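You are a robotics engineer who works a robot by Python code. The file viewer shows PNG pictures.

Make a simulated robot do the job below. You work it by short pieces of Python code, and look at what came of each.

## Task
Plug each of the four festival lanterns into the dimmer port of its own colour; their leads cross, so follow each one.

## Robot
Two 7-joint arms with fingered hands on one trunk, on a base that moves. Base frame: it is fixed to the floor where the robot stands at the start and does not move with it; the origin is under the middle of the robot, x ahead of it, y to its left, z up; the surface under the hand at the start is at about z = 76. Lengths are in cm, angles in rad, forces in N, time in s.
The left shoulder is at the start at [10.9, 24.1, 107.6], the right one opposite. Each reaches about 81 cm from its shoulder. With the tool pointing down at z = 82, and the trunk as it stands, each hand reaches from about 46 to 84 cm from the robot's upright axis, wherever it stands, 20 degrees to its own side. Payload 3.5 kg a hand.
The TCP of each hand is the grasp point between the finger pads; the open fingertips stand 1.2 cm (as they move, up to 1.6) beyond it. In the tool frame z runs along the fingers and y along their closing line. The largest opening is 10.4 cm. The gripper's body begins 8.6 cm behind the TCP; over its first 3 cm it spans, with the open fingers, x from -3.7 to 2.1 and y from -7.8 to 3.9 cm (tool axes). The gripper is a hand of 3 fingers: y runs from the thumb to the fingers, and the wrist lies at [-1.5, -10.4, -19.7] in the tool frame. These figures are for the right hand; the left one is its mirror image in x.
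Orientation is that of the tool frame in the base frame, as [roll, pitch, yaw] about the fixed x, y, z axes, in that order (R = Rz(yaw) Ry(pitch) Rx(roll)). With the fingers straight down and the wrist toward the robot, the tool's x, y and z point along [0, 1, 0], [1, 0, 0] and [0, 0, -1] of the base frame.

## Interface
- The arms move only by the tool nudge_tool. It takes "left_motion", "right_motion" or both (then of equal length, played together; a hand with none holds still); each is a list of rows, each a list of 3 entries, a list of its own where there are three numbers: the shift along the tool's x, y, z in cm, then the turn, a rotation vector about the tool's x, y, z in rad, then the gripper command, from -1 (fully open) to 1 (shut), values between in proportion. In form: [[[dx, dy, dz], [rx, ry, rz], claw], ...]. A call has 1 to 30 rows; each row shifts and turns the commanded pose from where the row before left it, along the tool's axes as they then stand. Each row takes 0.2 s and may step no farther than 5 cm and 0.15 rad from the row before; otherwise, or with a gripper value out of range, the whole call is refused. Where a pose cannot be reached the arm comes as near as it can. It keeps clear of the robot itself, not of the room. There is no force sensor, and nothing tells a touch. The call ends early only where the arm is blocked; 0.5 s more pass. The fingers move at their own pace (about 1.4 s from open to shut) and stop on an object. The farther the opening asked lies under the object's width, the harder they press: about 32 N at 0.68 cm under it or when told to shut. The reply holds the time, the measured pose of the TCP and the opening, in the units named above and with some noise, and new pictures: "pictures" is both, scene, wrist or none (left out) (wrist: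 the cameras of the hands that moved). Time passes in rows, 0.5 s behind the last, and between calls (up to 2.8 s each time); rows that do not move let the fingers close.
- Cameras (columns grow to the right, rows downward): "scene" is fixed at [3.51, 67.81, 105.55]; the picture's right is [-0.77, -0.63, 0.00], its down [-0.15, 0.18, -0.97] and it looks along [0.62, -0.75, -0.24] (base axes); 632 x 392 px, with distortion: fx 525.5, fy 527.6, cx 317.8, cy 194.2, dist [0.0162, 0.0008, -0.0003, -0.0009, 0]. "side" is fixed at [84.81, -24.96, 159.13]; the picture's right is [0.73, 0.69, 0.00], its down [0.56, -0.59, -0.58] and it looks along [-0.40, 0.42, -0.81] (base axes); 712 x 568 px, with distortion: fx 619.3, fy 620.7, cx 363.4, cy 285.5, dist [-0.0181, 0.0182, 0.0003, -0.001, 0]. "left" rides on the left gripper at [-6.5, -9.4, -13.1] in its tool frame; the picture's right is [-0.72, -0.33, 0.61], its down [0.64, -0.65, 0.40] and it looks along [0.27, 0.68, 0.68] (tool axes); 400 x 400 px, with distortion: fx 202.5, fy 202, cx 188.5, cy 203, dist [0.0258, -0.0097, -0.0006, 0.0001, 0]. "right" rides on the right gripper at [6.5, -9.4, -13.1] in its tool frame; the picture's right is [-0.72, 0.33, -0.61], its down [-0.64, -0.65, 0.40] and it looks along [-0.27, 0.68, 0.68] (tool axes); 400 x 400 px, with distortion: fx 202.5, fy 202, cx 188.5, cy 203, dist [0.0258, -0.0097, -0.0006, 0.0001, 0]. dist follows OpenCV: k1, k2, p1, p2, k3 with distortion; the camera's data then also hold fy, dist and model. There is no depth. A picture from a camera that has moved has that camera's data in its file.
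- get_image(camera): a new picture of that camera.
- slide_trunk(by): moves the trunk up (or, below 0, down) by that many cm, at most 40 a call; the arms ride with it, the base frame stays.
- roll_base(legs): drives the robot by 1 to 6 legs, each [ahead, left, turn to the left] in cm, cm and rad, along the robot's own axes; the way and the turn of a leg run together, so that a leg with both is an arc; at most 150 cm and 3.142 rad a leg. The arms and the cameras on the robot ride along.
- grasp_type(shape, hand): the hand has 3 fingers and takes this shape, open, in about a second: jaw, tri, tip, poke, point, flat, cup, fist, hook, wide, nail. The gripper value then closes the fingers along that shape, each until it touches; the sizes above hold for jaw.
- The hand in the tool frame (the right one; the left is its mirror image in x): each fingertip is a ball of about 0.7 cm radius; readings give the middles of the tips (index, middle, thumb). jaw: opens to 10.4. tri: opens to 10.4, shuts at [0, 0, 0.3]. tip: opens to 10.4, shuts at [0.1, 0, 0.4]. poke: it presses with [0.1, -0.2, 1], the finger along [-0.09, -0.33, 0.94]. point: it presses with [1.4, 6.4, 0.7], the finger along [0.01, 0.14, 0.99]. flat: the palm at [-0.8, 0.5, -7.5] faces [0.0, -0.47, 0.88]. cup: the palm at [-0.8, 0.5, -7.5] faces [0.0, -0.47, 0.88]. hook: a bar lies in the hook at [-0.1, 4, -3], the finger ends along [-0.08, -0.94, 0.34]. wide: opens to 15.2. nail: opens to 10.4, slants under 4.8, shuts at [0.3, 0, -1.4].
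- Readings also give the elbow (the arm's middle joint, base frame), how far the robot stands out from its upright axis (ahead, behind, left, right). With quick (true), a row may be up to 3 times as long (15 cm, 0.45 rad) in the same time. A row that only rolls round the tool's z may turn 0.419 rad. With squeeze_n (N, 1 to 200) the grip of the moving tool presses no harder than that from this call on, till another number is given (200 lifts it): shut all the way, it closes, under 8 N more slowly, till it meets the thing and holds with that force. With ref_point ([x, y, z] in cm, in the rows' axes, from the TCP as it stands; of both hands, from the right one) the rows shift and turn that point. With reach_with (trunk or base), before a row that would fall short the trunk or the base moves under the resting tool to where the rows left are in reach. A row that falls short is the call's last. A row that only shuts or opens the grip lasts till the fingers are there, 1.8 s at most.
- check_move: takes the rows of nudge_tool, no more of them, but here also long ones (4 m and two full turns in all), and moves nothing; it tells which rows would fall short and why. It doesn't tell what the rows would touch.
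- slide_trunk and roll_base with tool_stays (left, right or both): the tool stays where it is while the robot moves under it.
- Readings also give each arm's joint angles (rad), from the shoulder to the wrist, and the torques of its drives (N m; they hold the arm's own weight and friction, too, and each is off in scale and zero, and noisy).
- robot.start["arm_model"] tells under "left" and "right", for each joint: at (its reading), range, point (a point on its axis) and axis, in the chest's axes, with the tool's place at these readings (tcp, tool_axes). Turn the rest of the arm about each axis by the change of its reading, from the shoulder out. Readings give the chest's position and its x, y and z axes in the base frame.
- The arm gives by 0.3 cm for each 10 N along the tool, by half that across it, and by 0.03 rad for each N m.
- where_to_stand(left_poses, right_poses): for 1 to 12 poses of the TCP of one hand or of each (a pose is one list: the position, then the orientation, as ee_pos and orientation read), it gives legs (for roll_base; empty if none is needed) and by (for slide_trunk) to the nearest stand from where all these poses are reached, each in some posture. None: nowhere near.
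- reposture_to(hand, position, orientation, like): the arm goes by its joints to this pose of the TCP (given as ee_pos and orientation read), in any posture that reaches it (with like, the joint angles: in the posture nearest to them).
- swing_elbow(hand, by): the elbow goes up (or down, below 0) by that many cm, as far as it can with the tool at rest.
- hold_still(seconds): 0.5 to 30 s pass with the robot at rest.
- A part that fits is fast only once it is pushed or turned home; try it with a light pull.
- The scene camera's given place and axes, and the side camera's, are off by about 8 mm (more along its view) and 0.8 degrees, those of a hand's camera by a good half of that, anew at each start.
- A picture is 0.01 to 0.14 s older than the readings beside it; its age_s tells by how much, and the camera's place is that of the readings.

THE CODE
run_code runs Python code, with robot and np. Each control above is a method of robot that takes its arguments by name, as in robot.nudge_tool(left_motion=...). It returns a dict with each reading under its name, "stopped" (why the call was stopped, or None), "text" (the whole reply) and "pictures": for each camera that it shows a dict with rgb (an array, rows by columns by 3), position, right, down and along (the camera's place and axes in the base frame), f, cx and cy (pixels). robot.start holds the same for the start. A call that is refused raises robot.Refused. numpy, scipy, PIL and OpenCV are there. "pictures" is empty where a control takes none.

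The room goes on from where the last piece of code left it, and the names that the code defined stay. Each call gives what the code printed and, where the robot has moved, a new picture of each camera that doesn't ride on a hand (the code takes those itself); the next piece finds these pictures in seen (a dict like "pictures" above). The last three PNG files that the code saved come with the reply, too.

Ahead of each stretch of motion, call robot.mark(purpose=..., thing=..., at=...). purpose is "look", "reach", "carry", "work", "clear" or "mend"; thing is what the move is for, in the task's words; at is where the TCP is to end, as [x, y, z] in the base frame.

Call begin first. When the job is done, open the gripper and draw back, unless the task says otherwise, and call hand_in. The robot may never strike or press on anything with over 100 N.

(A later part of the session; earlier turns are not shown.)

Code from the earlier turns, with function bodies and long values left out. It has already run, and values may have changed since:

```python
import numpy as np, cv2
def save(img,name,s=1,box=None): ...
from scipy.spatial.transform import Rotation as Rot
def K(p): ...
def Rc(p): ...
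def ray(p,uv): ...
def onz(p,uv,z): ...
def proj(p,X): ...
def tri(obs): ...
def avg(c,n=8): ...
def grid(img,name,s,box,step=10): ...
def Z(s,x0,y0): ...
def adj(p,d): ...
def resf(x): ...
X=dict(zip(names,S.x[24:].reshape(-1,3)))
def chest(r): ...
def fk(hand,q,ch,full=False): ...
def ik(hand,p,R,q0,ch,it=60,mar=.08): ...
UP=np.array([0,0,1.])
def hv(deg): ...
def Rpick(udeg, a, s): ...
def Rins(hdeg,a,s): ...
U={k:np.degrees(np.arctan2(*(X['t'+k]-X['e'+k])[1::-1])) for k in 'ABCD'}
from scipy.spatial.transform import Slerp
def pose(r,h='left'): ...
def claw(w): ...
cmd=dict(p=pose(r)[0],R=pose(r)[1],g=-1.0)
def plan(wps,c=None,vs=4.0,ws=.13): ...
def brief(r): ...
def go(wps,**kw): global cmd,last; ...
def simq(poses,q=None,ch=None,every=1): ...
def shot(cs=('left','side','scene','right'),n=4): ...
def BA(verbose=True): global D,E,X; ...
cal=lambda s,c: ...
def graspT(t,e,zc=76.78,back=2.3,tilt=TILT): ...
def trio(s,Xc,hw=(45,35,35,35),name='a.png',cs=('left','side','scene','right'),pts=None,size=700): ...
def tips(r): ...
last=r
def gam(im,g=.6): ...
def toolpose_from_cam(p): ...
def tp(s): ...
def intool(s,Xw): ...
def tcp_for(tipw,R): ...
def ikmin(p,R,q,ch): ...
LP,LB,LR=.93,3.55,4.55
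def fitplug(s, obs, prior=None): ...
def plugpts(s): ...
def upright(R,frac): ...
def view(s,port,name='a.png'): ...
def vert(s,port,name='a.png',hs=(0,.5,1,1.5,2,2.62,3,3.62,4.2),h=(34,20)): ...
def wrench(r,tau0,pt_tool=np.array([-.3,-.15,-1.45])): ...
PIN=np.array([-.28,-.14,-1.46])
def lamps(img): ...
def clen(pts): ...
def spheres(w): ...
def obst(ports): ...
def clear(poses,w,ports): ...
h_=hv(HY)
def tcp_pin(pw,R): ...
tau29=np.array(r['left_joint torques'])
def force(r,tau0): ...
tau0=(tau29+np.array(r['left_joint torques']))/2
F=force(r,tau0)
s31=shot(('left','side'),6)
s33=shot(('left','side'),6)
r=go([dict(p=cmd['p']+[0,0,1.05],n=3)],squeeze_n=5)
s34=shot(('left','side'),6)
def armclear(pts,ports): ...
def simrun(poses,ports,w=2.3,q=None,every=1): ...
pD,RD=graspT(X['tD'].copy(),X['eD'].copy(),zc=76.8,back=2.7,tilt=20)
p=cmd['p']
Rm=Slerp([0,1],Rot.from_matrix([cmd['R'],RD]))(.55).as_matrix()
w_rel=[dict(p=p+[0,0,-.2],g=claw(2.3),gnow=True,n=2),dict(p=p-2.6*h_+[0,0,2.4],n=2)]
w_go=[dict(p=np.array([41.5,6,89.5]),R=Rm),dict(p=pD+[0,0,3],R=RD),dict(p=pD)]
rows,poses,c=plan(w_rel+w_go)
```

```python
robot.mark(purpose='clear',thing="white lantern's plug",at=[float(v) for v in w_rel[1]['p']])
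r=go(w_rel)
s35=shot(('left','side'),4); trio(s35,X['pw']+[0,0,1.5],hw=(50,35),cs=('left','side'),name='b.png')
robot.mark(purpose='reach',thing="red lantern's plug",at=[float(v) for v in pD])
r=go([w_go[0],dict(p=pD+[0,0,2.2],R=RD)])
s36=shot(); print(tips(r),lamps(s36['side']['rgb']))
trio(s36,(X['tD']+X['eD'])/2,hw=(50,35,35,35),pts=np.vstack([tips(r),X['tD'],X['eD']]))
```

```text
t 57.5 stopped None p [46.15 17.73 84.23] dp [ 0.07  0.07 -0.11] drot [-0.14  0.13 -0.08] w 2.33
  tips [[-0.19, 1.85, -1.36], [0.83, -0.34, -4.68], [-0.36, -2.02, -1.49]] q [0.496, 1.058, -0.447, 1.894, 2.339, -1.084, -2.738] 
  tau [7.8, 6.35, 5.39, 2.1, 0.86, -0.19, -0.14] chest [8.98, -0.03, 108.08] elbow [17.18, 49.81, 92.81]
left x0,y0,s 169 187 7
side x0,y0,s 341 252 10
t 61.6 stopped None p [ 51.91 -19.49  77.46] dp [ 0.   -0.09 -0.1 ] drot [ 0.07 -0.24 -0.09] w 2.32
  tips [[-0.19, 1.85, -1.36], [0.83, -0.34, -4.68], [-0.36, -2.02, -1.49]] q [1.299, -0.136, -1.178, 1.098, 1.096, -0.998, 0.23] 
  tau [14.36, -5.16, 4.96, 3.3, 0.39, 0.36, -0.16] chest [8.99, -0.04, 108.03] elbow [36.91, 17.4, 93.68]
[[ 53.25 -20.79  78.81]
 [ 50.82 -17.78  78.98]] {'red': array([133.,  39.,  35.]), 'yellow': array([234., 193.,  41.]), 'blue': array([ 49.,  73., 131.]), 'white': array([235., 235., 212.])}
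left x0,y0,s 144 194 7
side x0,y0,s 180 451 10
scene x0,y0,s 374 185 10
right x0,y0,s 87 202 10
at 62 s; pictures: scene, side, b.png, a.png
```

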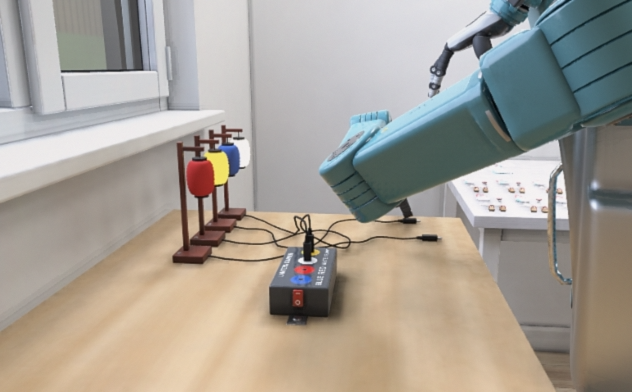

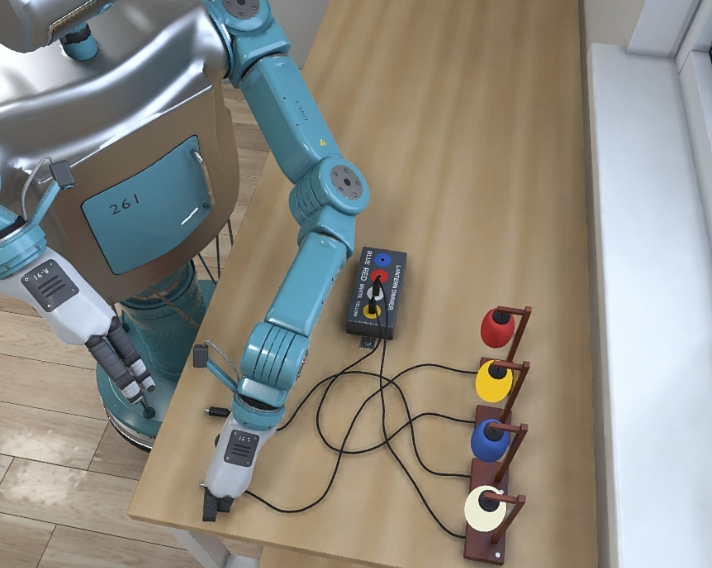

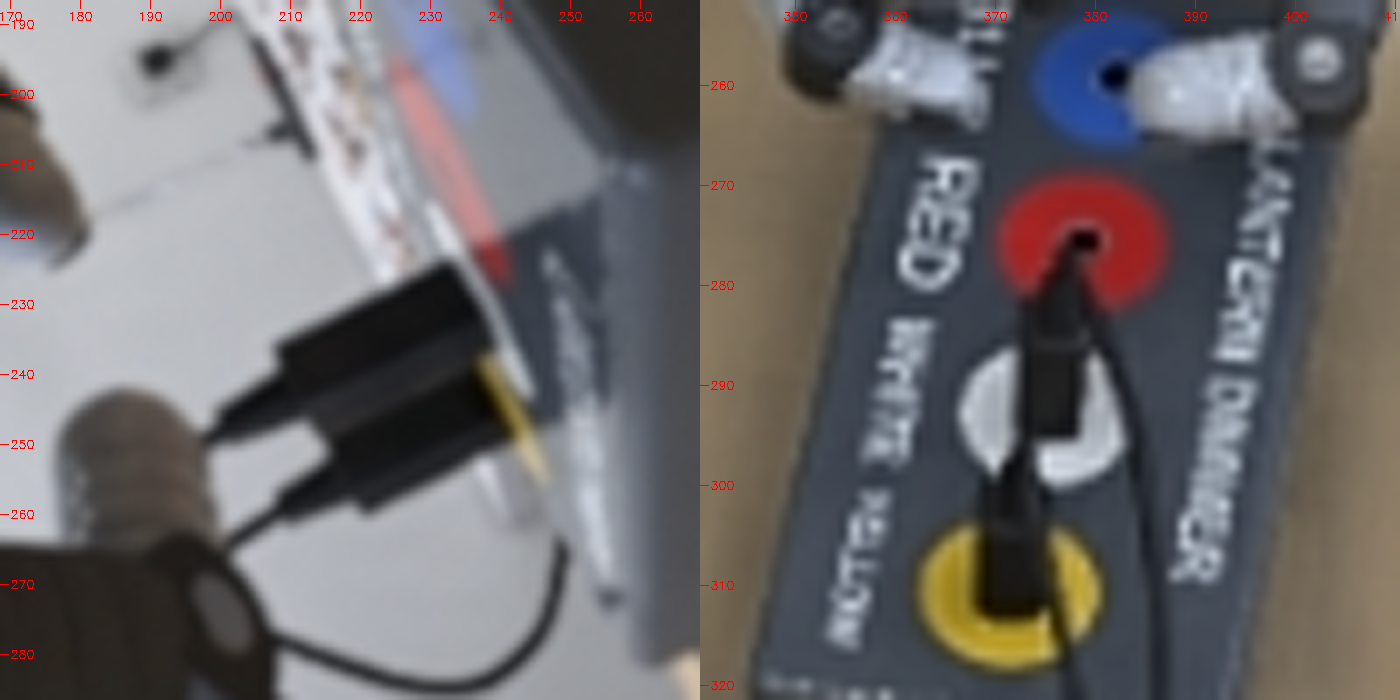

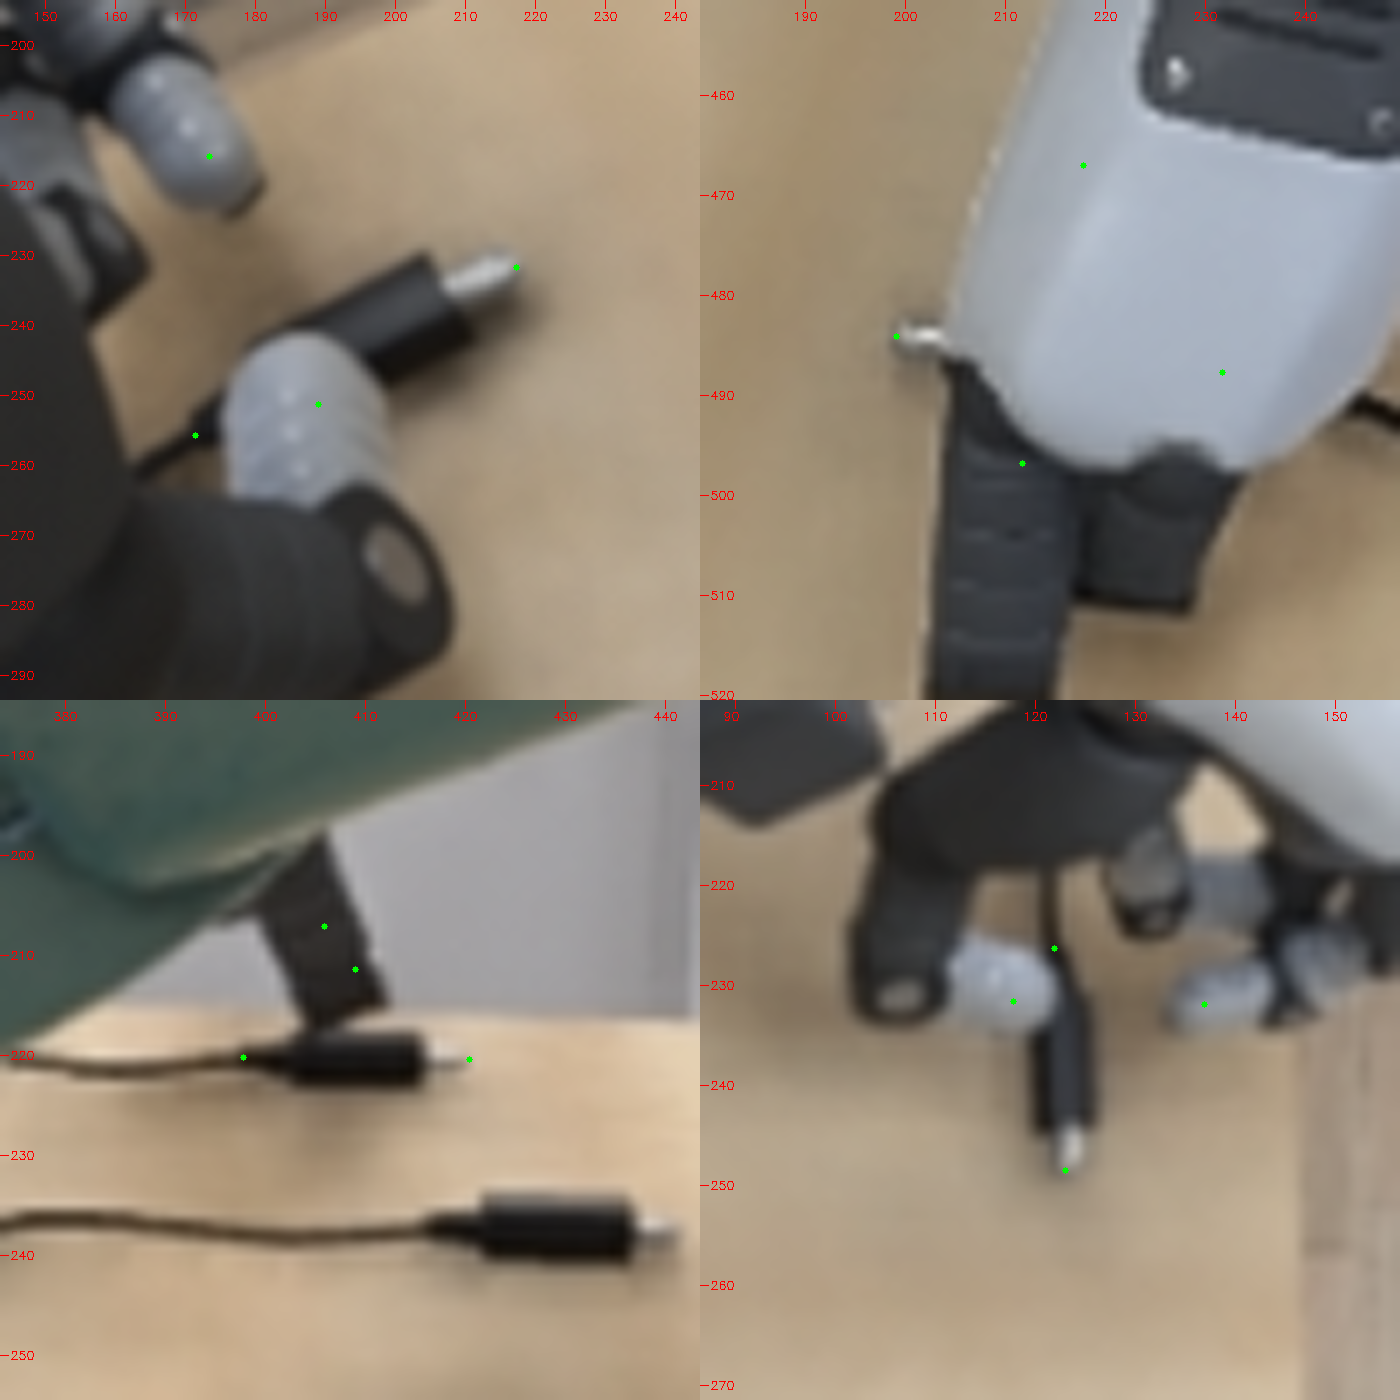

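```python
r=go([dict(p=pD+[0,0,.6]),dict(p=pD)])
s37=shot(); print(tips(r)); trio(s37,(X['tD']+X['eD'])/2,hw=(50,35),cs=('left','scene'),pts=np.vstack([tips(r),X['tD'],X['eD']]))
```

```text
t 62.6 stopped None p [ 51.92 -19.47  75.39] dp [ 0.01 -0.07  0.03] drot [ 0.07 -0.24 -0.09] w 2.32
  tips [[-0.19, 1.85, -1.36], [0.83, -0.34, -4.68], [-0.26, -1.91, -1.51]] q [1.319, -0.126, -1.285, 1.059, 1.169, -0.906, 0.229] 
  tau [13.56, -3.95, 4.2, 2.43, 0.18, 0.18, -0.2] chest [8.96, -0.02, 108.09] elbow [37.34, 17.7, 94.17]
[[ 53.26 -20.77  76.74]
 [ 50.97 -17.79  76.9 ]]
left x0,y0,s 134 182 7
scene x0,y0,s 374 185 10
at 63 s; pictures: scene, side, a.png
```

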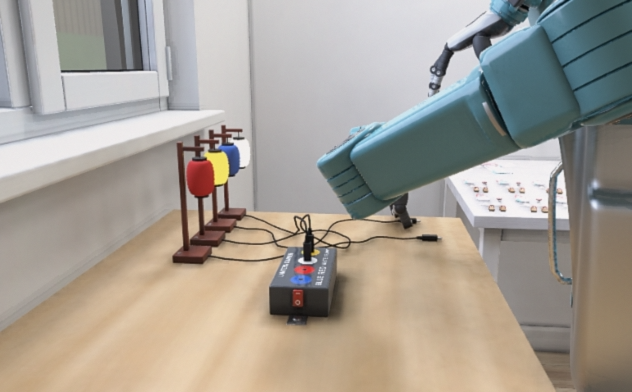

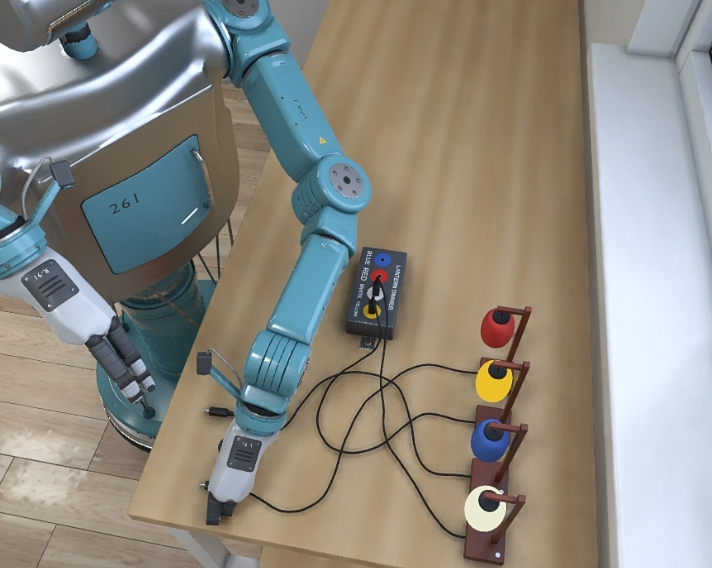

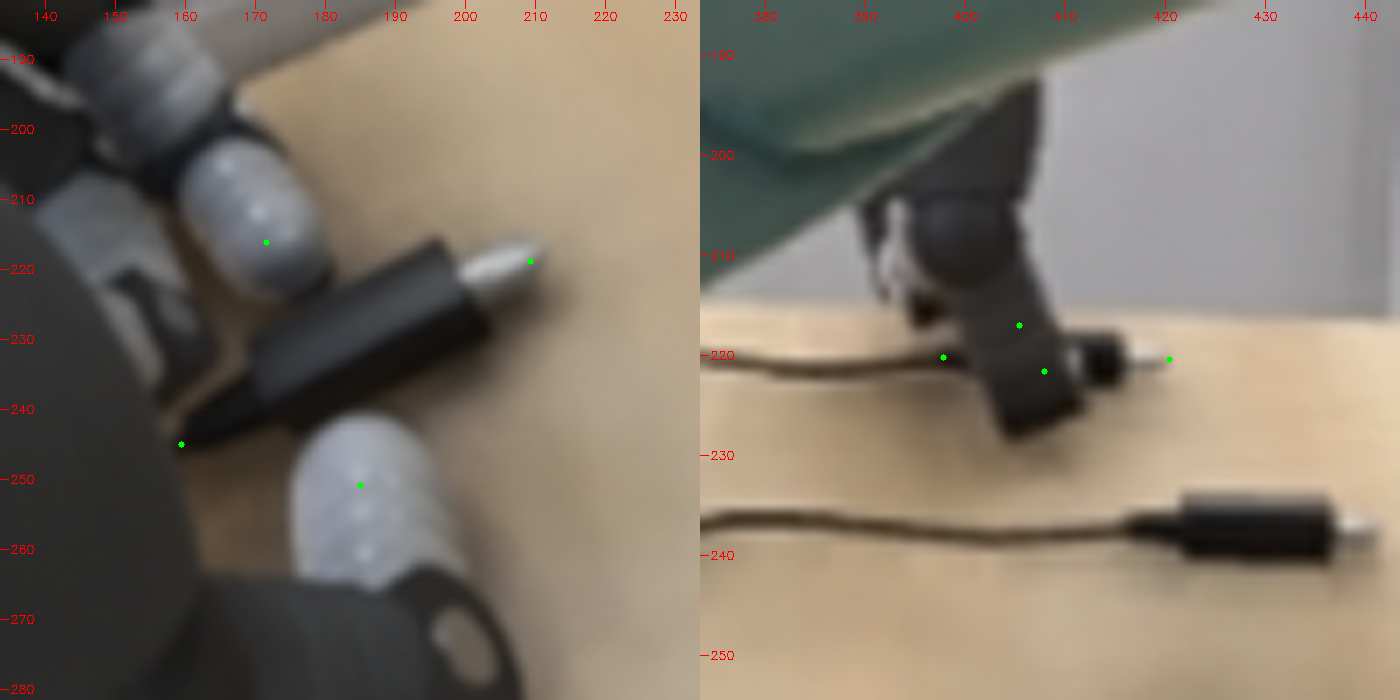

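```python
r=go([dict(p=cmd['p']+.1*hv(U['D'])+[0,0,-.06]),dict(g=1.0)],squeeze_n=5)
s38=shot(('left','scene')); trio(s38,(X['tD']+X['eD'])/2,hw=(35,35),cs=('left','scene'),pts=tips(r),name='b.png')
if .6<r['left_grip_width']<1.9:
    robot.mark(purpose='carry',thing="red lantern's plug",at=[float(v) for v in X['pr']+[.8,-1.1,1.5]])
    r=go([dict(p=cmd['p']+[0,0,3.2],n=4)])
    s39=shot(); trio(s39,tips(r).mean(0),hw=(35,35,35,35),pts=tips(r))
```

```text
t 63.5 stopped None p [ 51.78 -19.38  75.37] dp [-0.05  0.08  0.07] drot [-0.01 -0.3  -0.11] w 1.13
  tips [[-0.33, 1.13, -1.36], [0.83, -0.34, -4.68], [-0.26, -1.49, -1.46]] q [1.333, -0.122, -1.307, 1.061, 1.187, -0.892, 0.239] 
  tau [12.25, -3.66, 3.98, 1.83, 0.03, -0.01, -0.22] chest [8.96, -0.03, 108.06] elbow [37.38, 17.8, 94.15]
left x0,y0,s 148 198 10
scene x0,y0,s 374 185 10
t 64.9 stopped None p [ 51.72 -19.46  78.24] dp [-0.11 -0.   -0.26] drot [ 0.07 -0.24 -0.09] w 0.72
  tips [[-0.35, 1.07, -1.41], [0.79, -0.38, -5.2], [-0.32, -1.33, -1.6]] q [1.468, -0.086, -1.436, 1.126, 1.316, -0.852, 0.333] 
  tau [14.45, -2.84, 5.83, 1.48, 0.23, 0.4, -0.08] chest [8.95, -0.03, 108.12] elbow [39.0, 18.66, 97.87]
left x0,y0,s 145 198 10
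side x0,y0,s 178 443 10
scene x0,y0,s 374 170 10
right x0,y0,s 94 196 10
at 65 s; pictures: scene, side, b.png, a.png
```

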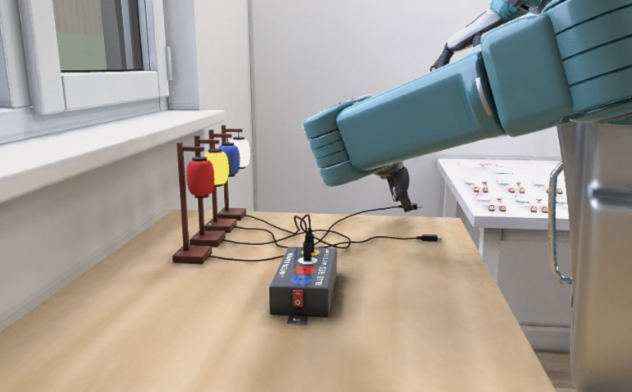

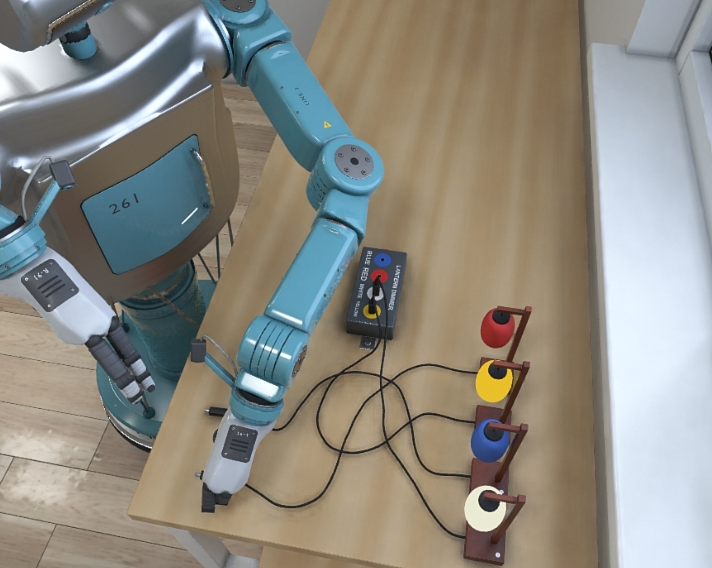

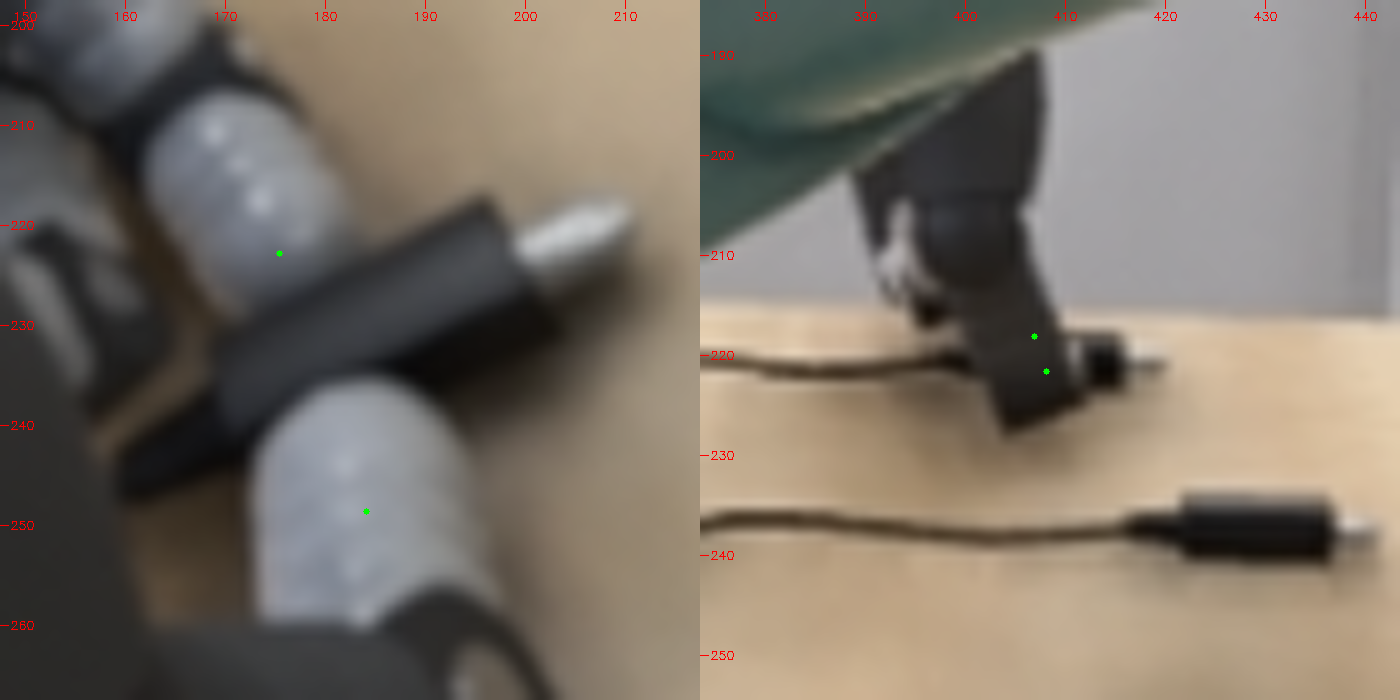

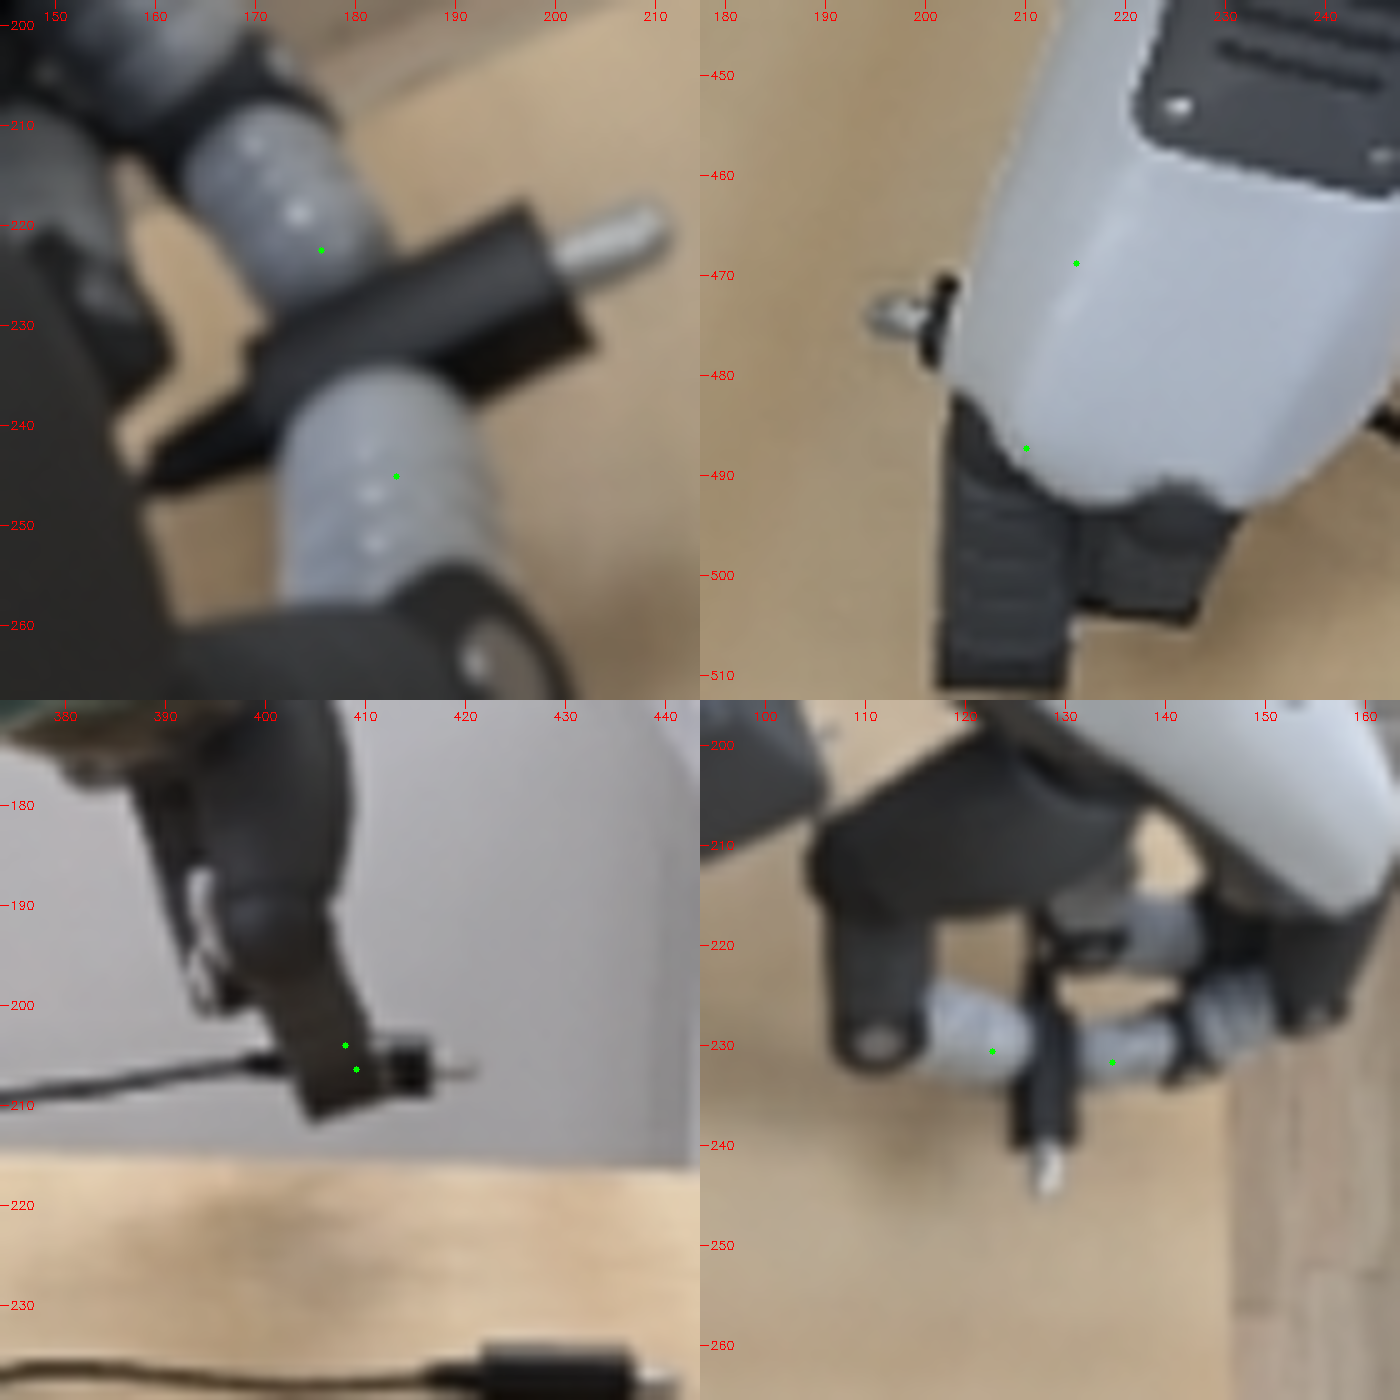

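```python
zl,zs,zc_,zr=Z(10,145,198),Z(10,178,443),Z(10,374,170),Z(10,94,196)
pm=np.array(last['left_fingertips'])[[0,2]].mean(0)
TIP,AX=fitplug(s39,[('left',zl(671,220),0,.6),('left',zl(560,274),LP,.5),('left',zl(150,475),LR,1),('side',zs(165,315),0,.7),('scene',zc_(478,372),0,.6),('scene',zc_(243,364),LR,.6),('right',zr(348,495),0,1.),('right',zr(346,445),LP,1.)],pm)
HY=-47; h_=hv(HY)
Ri=Rins(HY,22,-1); a=Ri@AX; print(a)
sl=Slerp([0,1],Rot.from_matrix([cmd['R'],Ri]))
R1,R2=sl(.3).as_matrix(),sl(.85).as_matrix()
wps=[dict(p=tcp_pin([49,-3,88],R1),R=R1),dict(p=tcp_pin([47,15.5,90.3],R2),R=R2),dict(p=tcp_for(X['pr']+[-.1,.2,5.5],Ri),R=Ri),dict(p=tcp_for(X['pr']+[0,0,1.5],Ri),n=2)]
rows,poses,c=plan(wps); simrun(poses,['py','pw'],w=1)
print(robot.check_move(left_motion=rows)['text'])
```

```text
res [-0.84  0.86 -0.32  0.39 -0.1  -0.52 -0.68  0.77  1.42 -1.2   1.6   0.02  0.18  0.22  0.35  0.25 -0.62  0.98] 
tip [-2.74 -0.34 -0.51] axis [ 0.95  0.06 -0.31] world tip [ 49.58 -20.67  79.69] world axis [ 0.83  0.55 -0.02]
[-0.   -0.09  1.  ]
0 [ 51.4 -16.2  80.1] hand [13.1 16.6  4.5] arm [ 8.2 11.3 15.4] [ 1.49  0.06 -1.44  1.35  1.27 -0.84  0.34] e0.0 [40. 23. 98.]
1 [ 50.9 -13.   81.8] hand [11.8 15.9  6.1] arm [ 8.6 12.2 16. ] [ 1.51  0.19 -1.45  1.53  1.23 -0.83  0.32] e0.0 [40. 27. 99.]
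2 [50.4 -9.8 83.4] hand [11.1 13.9  7.5] arm [ 9.7 13.7 16.7] [ 1.53  0.32 -1.44  1.69  1.22 -0.82  0.26] e0.0 [ 39.  31. 100.]
3 [50.  -6.6 85. ] hand [10.2 12.   9. ] arm [10.9 15.7 17.5] [ 1.55  0.44 -1.43  1.83  1.22 -0.8   0.17] e0.0 [ 38.  34. 100.]
4 [49.5 -3.4 86.6] hand [ 8.4 10.8 10.4] arm [12.1 17.1 18.4] [ 1.57  0.57 -1.42  1.95  1.25 -0.76  0.06] e0.0 [ 37.  38. 101.]
5 [49.3 -1.4 87. ] hand [ 6.8  9.6 10.6] arm [11.8 17.2 18.5] [ 1.56  0.65 -1.42  2.01  1.27 -0.71 -0.08] e0.0 [ 36.  40. 101.]
6 [49.2  0.6 87.3] hand [ 5.5  8.4 10.8] arm [11.5 17.1 18.7] [ 1.55  0.74 -1.42  2.06  1.31 -0.65 -0.24] e0.0 [ 34.  42. 102.]
7 [49.   2.6 87.7] hand [ 4.4  7.7 11.1] arm [11.5 16.8 19. ] [ 1.55  0.83 -1.43  2.11  1.38 -0.59 -0.44] e0.0 [ 33.  44. 102.]
8 [48.8  4.6 88. ] hand [ 3.4  7.4 11.3] arm [11.9 16.5 19.3] [ 1.53  0.91 -1.43  2.14  1.49 -0.53 -0.68] e0.0 [ 31.  46. 102.]
9 [48.7  6.6 88.4] hand [ 2.3  7.5 11.6] arm [12.5 16.1 19.4] [ 1.51  1.   -1.42  2.16  1.66 -0.5  -0.98] e0.0 [ 29.  48. 102.]
10 [48.5  8.5 88.7] hand [ 1.9  7.8 11.8] arm [13.4 15.8 19.2] [ 1.45  1.07 -1.37  2.16  1.85 -0.5  -1.31] e0.0 [ 27.  49. 102.]
11 [48.3 10.5 89.1] hand [ 1.9  8.1 12.2] arm [14.4 15.6 18.9] [ 1.37  1.14 -1.28  2.15  2.04 -0.53 -1.63] e0.0 [ 25.  50. 102.]
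12 [48.1 12.5 89.4] hand [ 2.2  8.4 12.5] arm [15.7 15.6 18.7] [ 1.27  1.2  -1.19  2.13  2.21 -0.6  -1.94] e0.0 [ 23.  51. 102.]
13 [48.  14.5 89.8] hand [ 2.8  8.8 12.3] arm [17.2 15.8 18.6] [ 1.19  1.25 -1.1   2.1   2.35 -0.67 -2.21] e0.0 [ 21.  52. 102.]
14 [47.4 15.8 89.2] hand [ 2.6  8.2 11.1] arm [17.9 15.4 17.5] [ 1.1   1.28 -1.05  2.08  2.45 -0.72 -2.43] e0.0 [ 20.  52. 101.]
15 [46.7 17.2 88.6] hand [ 2.8  7.7 10. ] arm [18.7 15.1 16.3] [ 1.03  1.31 -1.02  2.05  2.53 -0.78 -2.64] e0.0 [ 19.  53. 102.]
16 [46.1 18.5 87.9] hand [3.3 7.1 9. ] arm [19.6 15.1 15.2] [ 0.97  1.34 -0.99  2.02  2.6  -0.85 -2.84] e0.0 [ 18.  53. 102.]
17 [46.2 18.4 85.9] hand [2.3 5.1 7. ] arm [18.7 13.5 13.2] [ 0.93  1.32 -1.01  1.99  2.6  -0.84 -2.89] e0.0 [ 18.  53. 101.]
18 [46.2 18.3 83.9] hand [2.2 3.1 5. ] arm [17.9 11.9 11.2] [ 0.9   1.29 -1.02  1.96  2.59 -0.83 -2.94] e0.0 [ 19.  52. 100.]
every row is in reach
left fingertips at the last pose, as now bent (base frame): [[44.5, 18.7, 84.0], [43.3, 22.0, 86.5], [46.1, 20.3, 84.1]]
at 65 s; pictures: scene, side
```

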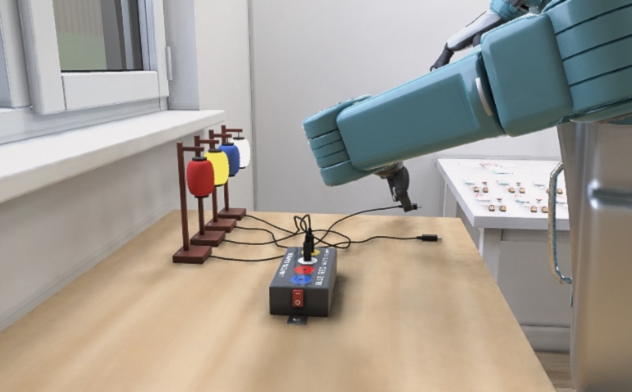

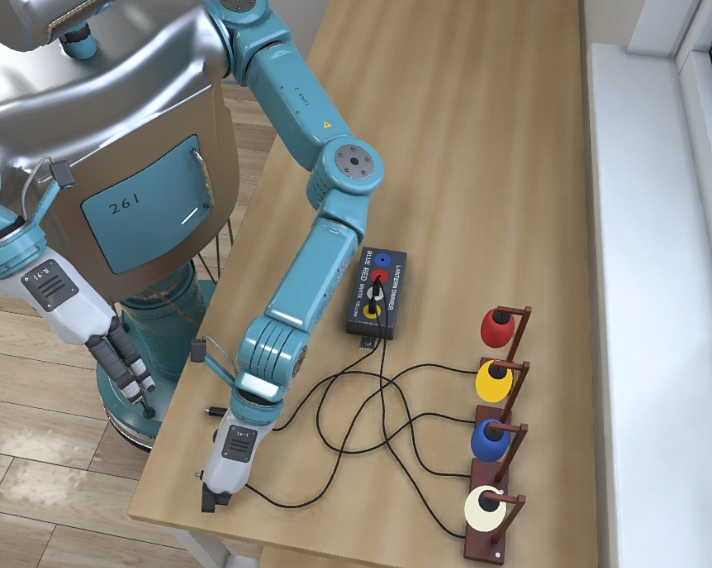

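```python
wps[1]['p']=wps[1]['p']+[0,0,.5]; wps[0]['p']=wps[0]['p']+[0,0,.5]
r=go(wps[:2],squeeze_n=10)
s40=shot(('left','side')); print(lamps(s40['side']['rgb']))
grid(s40['side']['rgb'],'a.png',3,(180,200,560,568),step=20)
save(s40['left']['rgb'],'b.png',3)
R_=upright(Ri,1); rows,poses,c=plan(wps[2:]+[dict(p=tcp_for(X['pr']-[0,0,1.3],R_),R=R_)]); print(robot.check_move(left_motion=rows)['text']); simrun(poses,['py','pw'],w=1)
```

```text
t 68.2 stopped None p [47.93 14.66 89.93] dp [-0.05  0.15 -0.33] drot [-0.22 -0.08 -0.24] w 0.65
  tips [[-0.41, 0.94, -1.4], [0.88, -0.32, -5.63], [-0.31, -1.32, -1.58]] q [1.154, 1.246, -1.059, 2.1, 2.351, -0.689, -2.208] 
  tau [8.87, 3.29, 5.72, 0.6, 0.54, 0.11, -0.05] chest [8.97, -0.04, 108.08] elbow [21.31, 51.93, 101.26]
{'red': array([132.,  38.,  34.]), 'yellow': array([234., 193.,  41.]), 'blue': array([ 49.,  73., 131.]), 'white': array([235., 234., 213.])}
every row is in reach
left fingertips at the last pose, as now bent (base frame): [[44.6, 19.0, 81.2], [43.1, 22.6, 83.6], [46.1, 20.7, 81.2]]
0 [47.4 15.8 89.5] hand [ 2.9  8.6 11.5] arm [18.1 15.7 17.8] [ 1.08  1.28 -1.01  2.09  2.43 -0.73 -2.41] e0.0 [ 20.  52. 101.]
1 [46.7 17.2 88.7] hand [ 2.9  7.8 10.2] arm [18.8 15.3 16.5] [ 1.    1.31 -0.98  2.06  2.52 -0.79 -2.63] e0.0 [ 19.  53. 101.]
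2 [46.1 18.5 87.9] hand [3.3 7.1 9. ] arm [19.6 15.1 15.2] [ 0.93  1.34 -0.95  2.02  2.59 -0.85 -2.83] e0.0 [ 18.  53. 101.]
3 [46.2 18.4 85.9] hand [2.3 5.1 7. ] arm [18.7 13.5 13.2] [ 0.9   1.31 -0.97  1.99  2.58 -0.84 -2.88] e0.0 [ 18.  53. 101.]
4 [46.2 18.3 83.9] hand [2.2 3.1 5. ] arm [17.9 11.9 11.2] [ 0.87  1.28 -0.98  1.96  2.57 -0.84 -2.93] e0.0 [ 18.  52. 100.]
5 [46.2 18.5 81.3] hand [2.3 0.1 0.8] arm [17.8  9.7  6.7] [ 0.65  1.19 -0.81  1.85  2.61 -0.92 -3.01] e0.9 [18. 51. 96.]
at 68 s; pictures: scene, side, a.png, b.png
```

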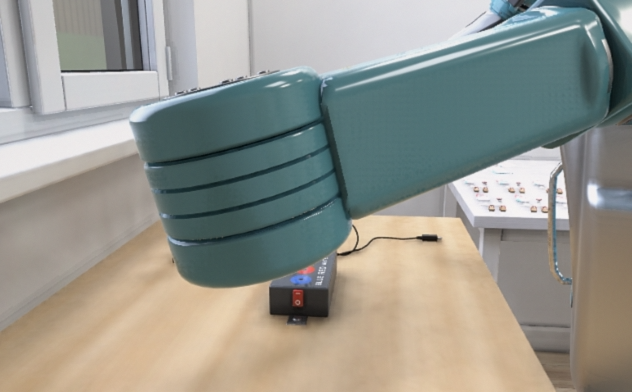

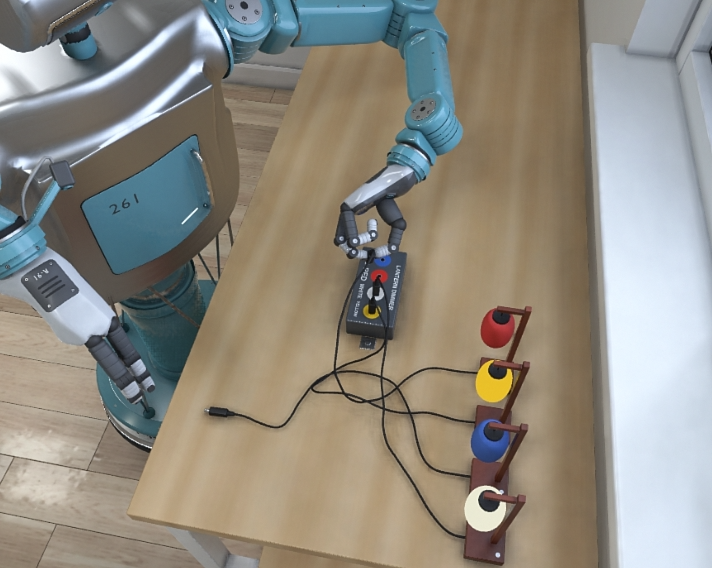

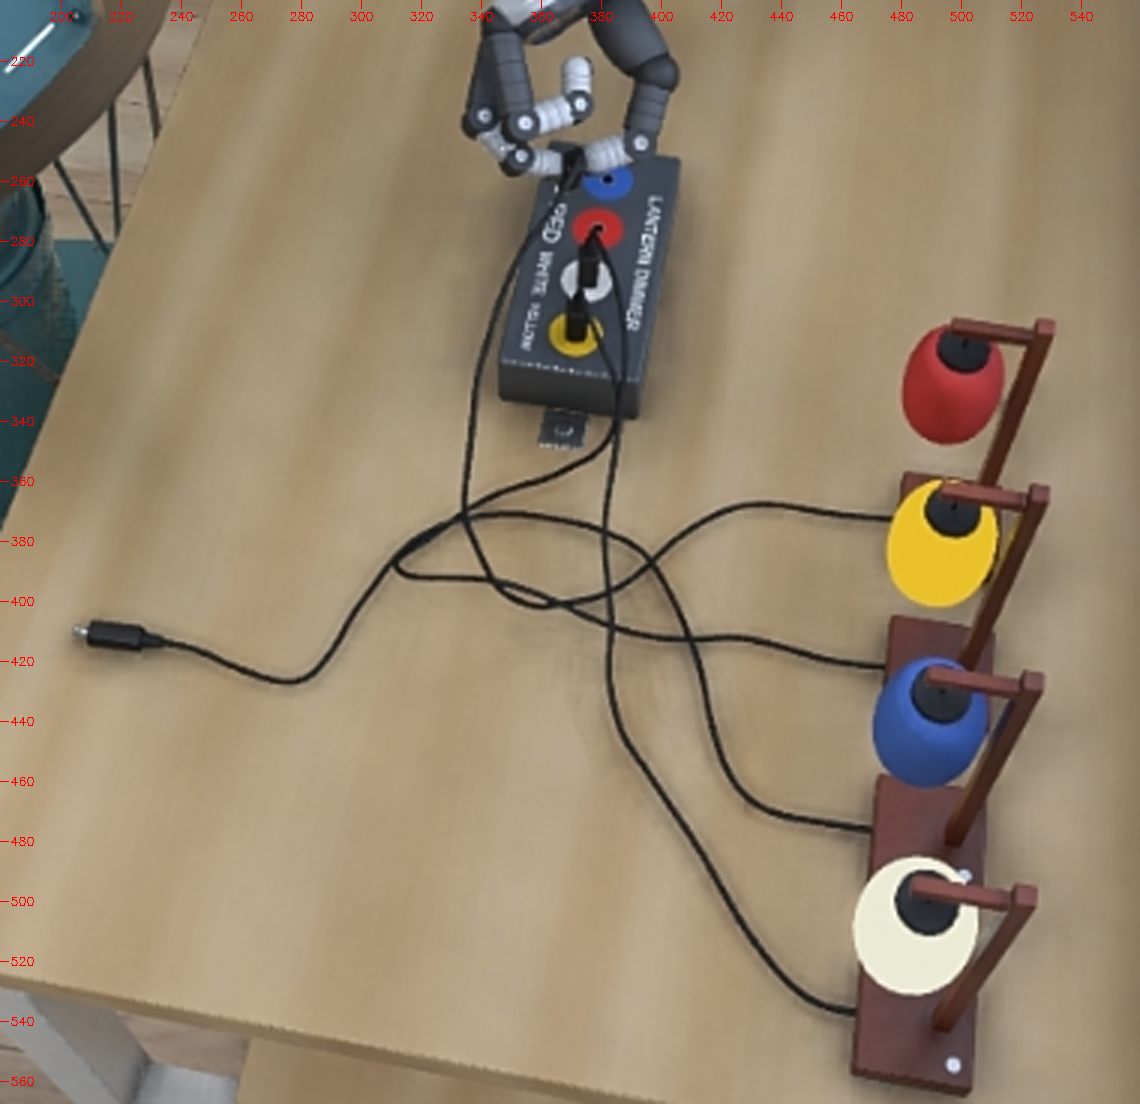

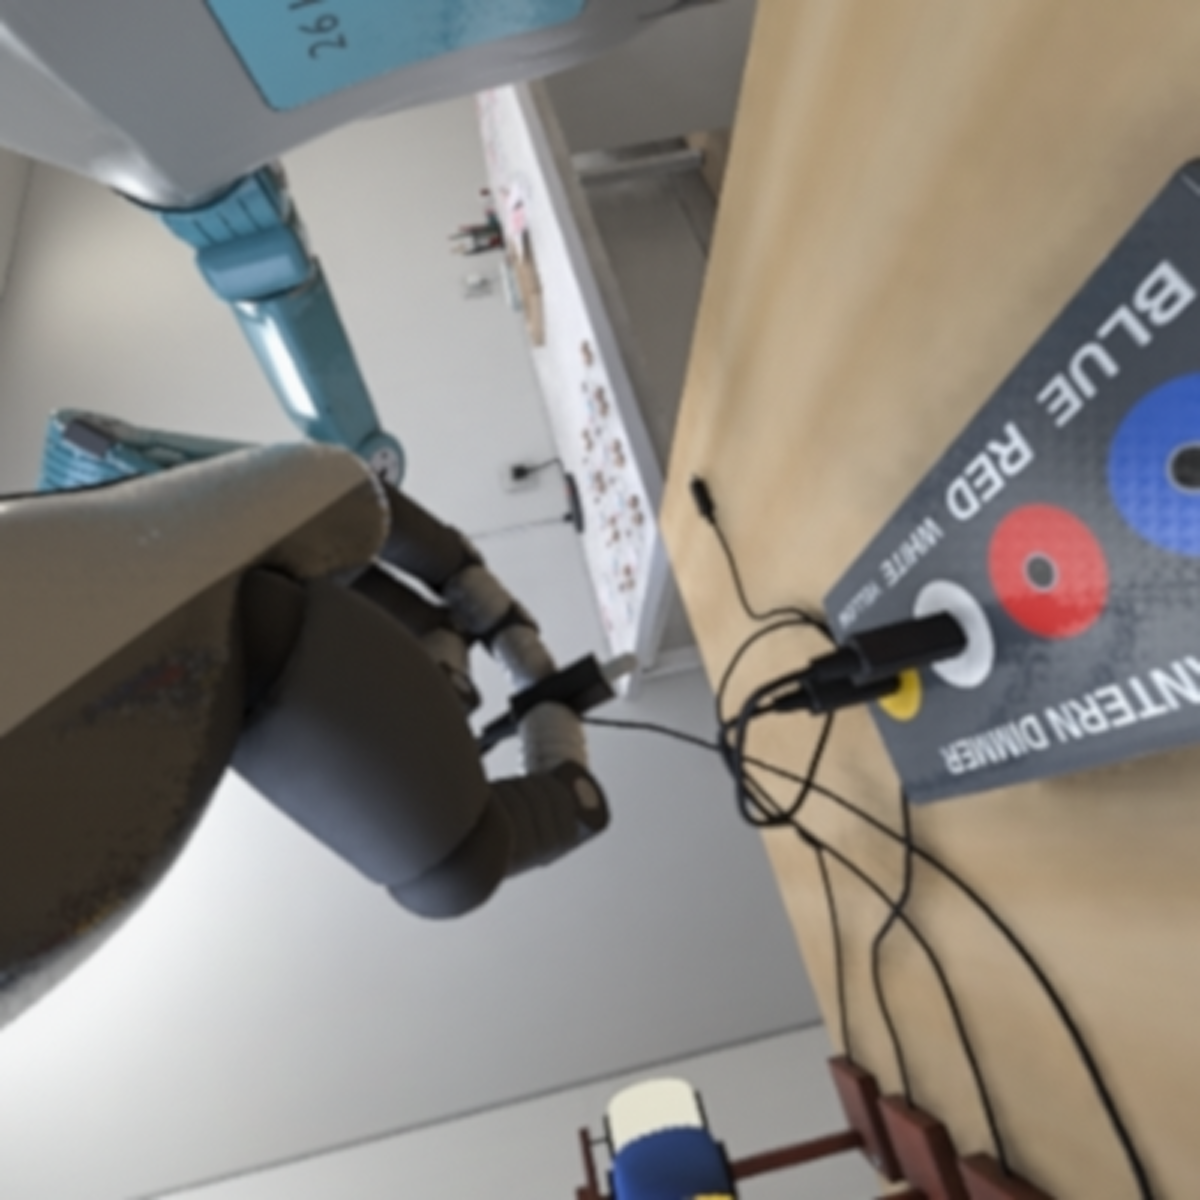

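```python
R_=upright(Ri,.6)
r=go([dict(p=tcp_for(X['pr']+[-.1,.2,5.5],Ri),R=Ri),dict(p=tcp_for(X['pr']+[0,0,1.6],R_),R=R_,n=3)])
s41=shot(('left','side'),10); print(plugpts(s41)[0]-X['pr'],tp(s41)[0]-pose(r)[0],lamps(s41['side']['rgb'])); view(s41,'pr'); tau41=np.array(r['left_joint torques'])
grid(gam(s41['left']['rgb'],.6),'b.png',12,(150,170,260,270))
```

```text
t 69.9 stopped None p [46.25 18.41 84.1 ] dp [ 0.04 -0.03 -0.01] drot [-0.1  -0.21 -0.11] w 0.66
  tips [[-0.41, 0.94, -1.4], [0.88, -0.32, -5.63], [-0.31, -1.32, -1.58]] q [0.672, 1.229, -0.763, 1.925, 2.555, -0.902, -2.93] 
  tau [7.47, 6.3, 5.41, 1.94, 0.88, -0.2, -0.06] chest [8.98, -0.03, 108.09] elbow [17.69, 51.67, 97.5]
[0.05 0.06 1.47] [ 0.    0.08 -0.11] {'red': array([130.,  38.,  33.]), 'yellow': array([233., 192.,  41.]), 'blue': array([ 48.,  73., 130.]), 'white': array([234., 233., 212.])}
left Z(14,170,195)
side Z(21,360,246)
at 70 s; pictures: scene, side, a.png, b.png
```

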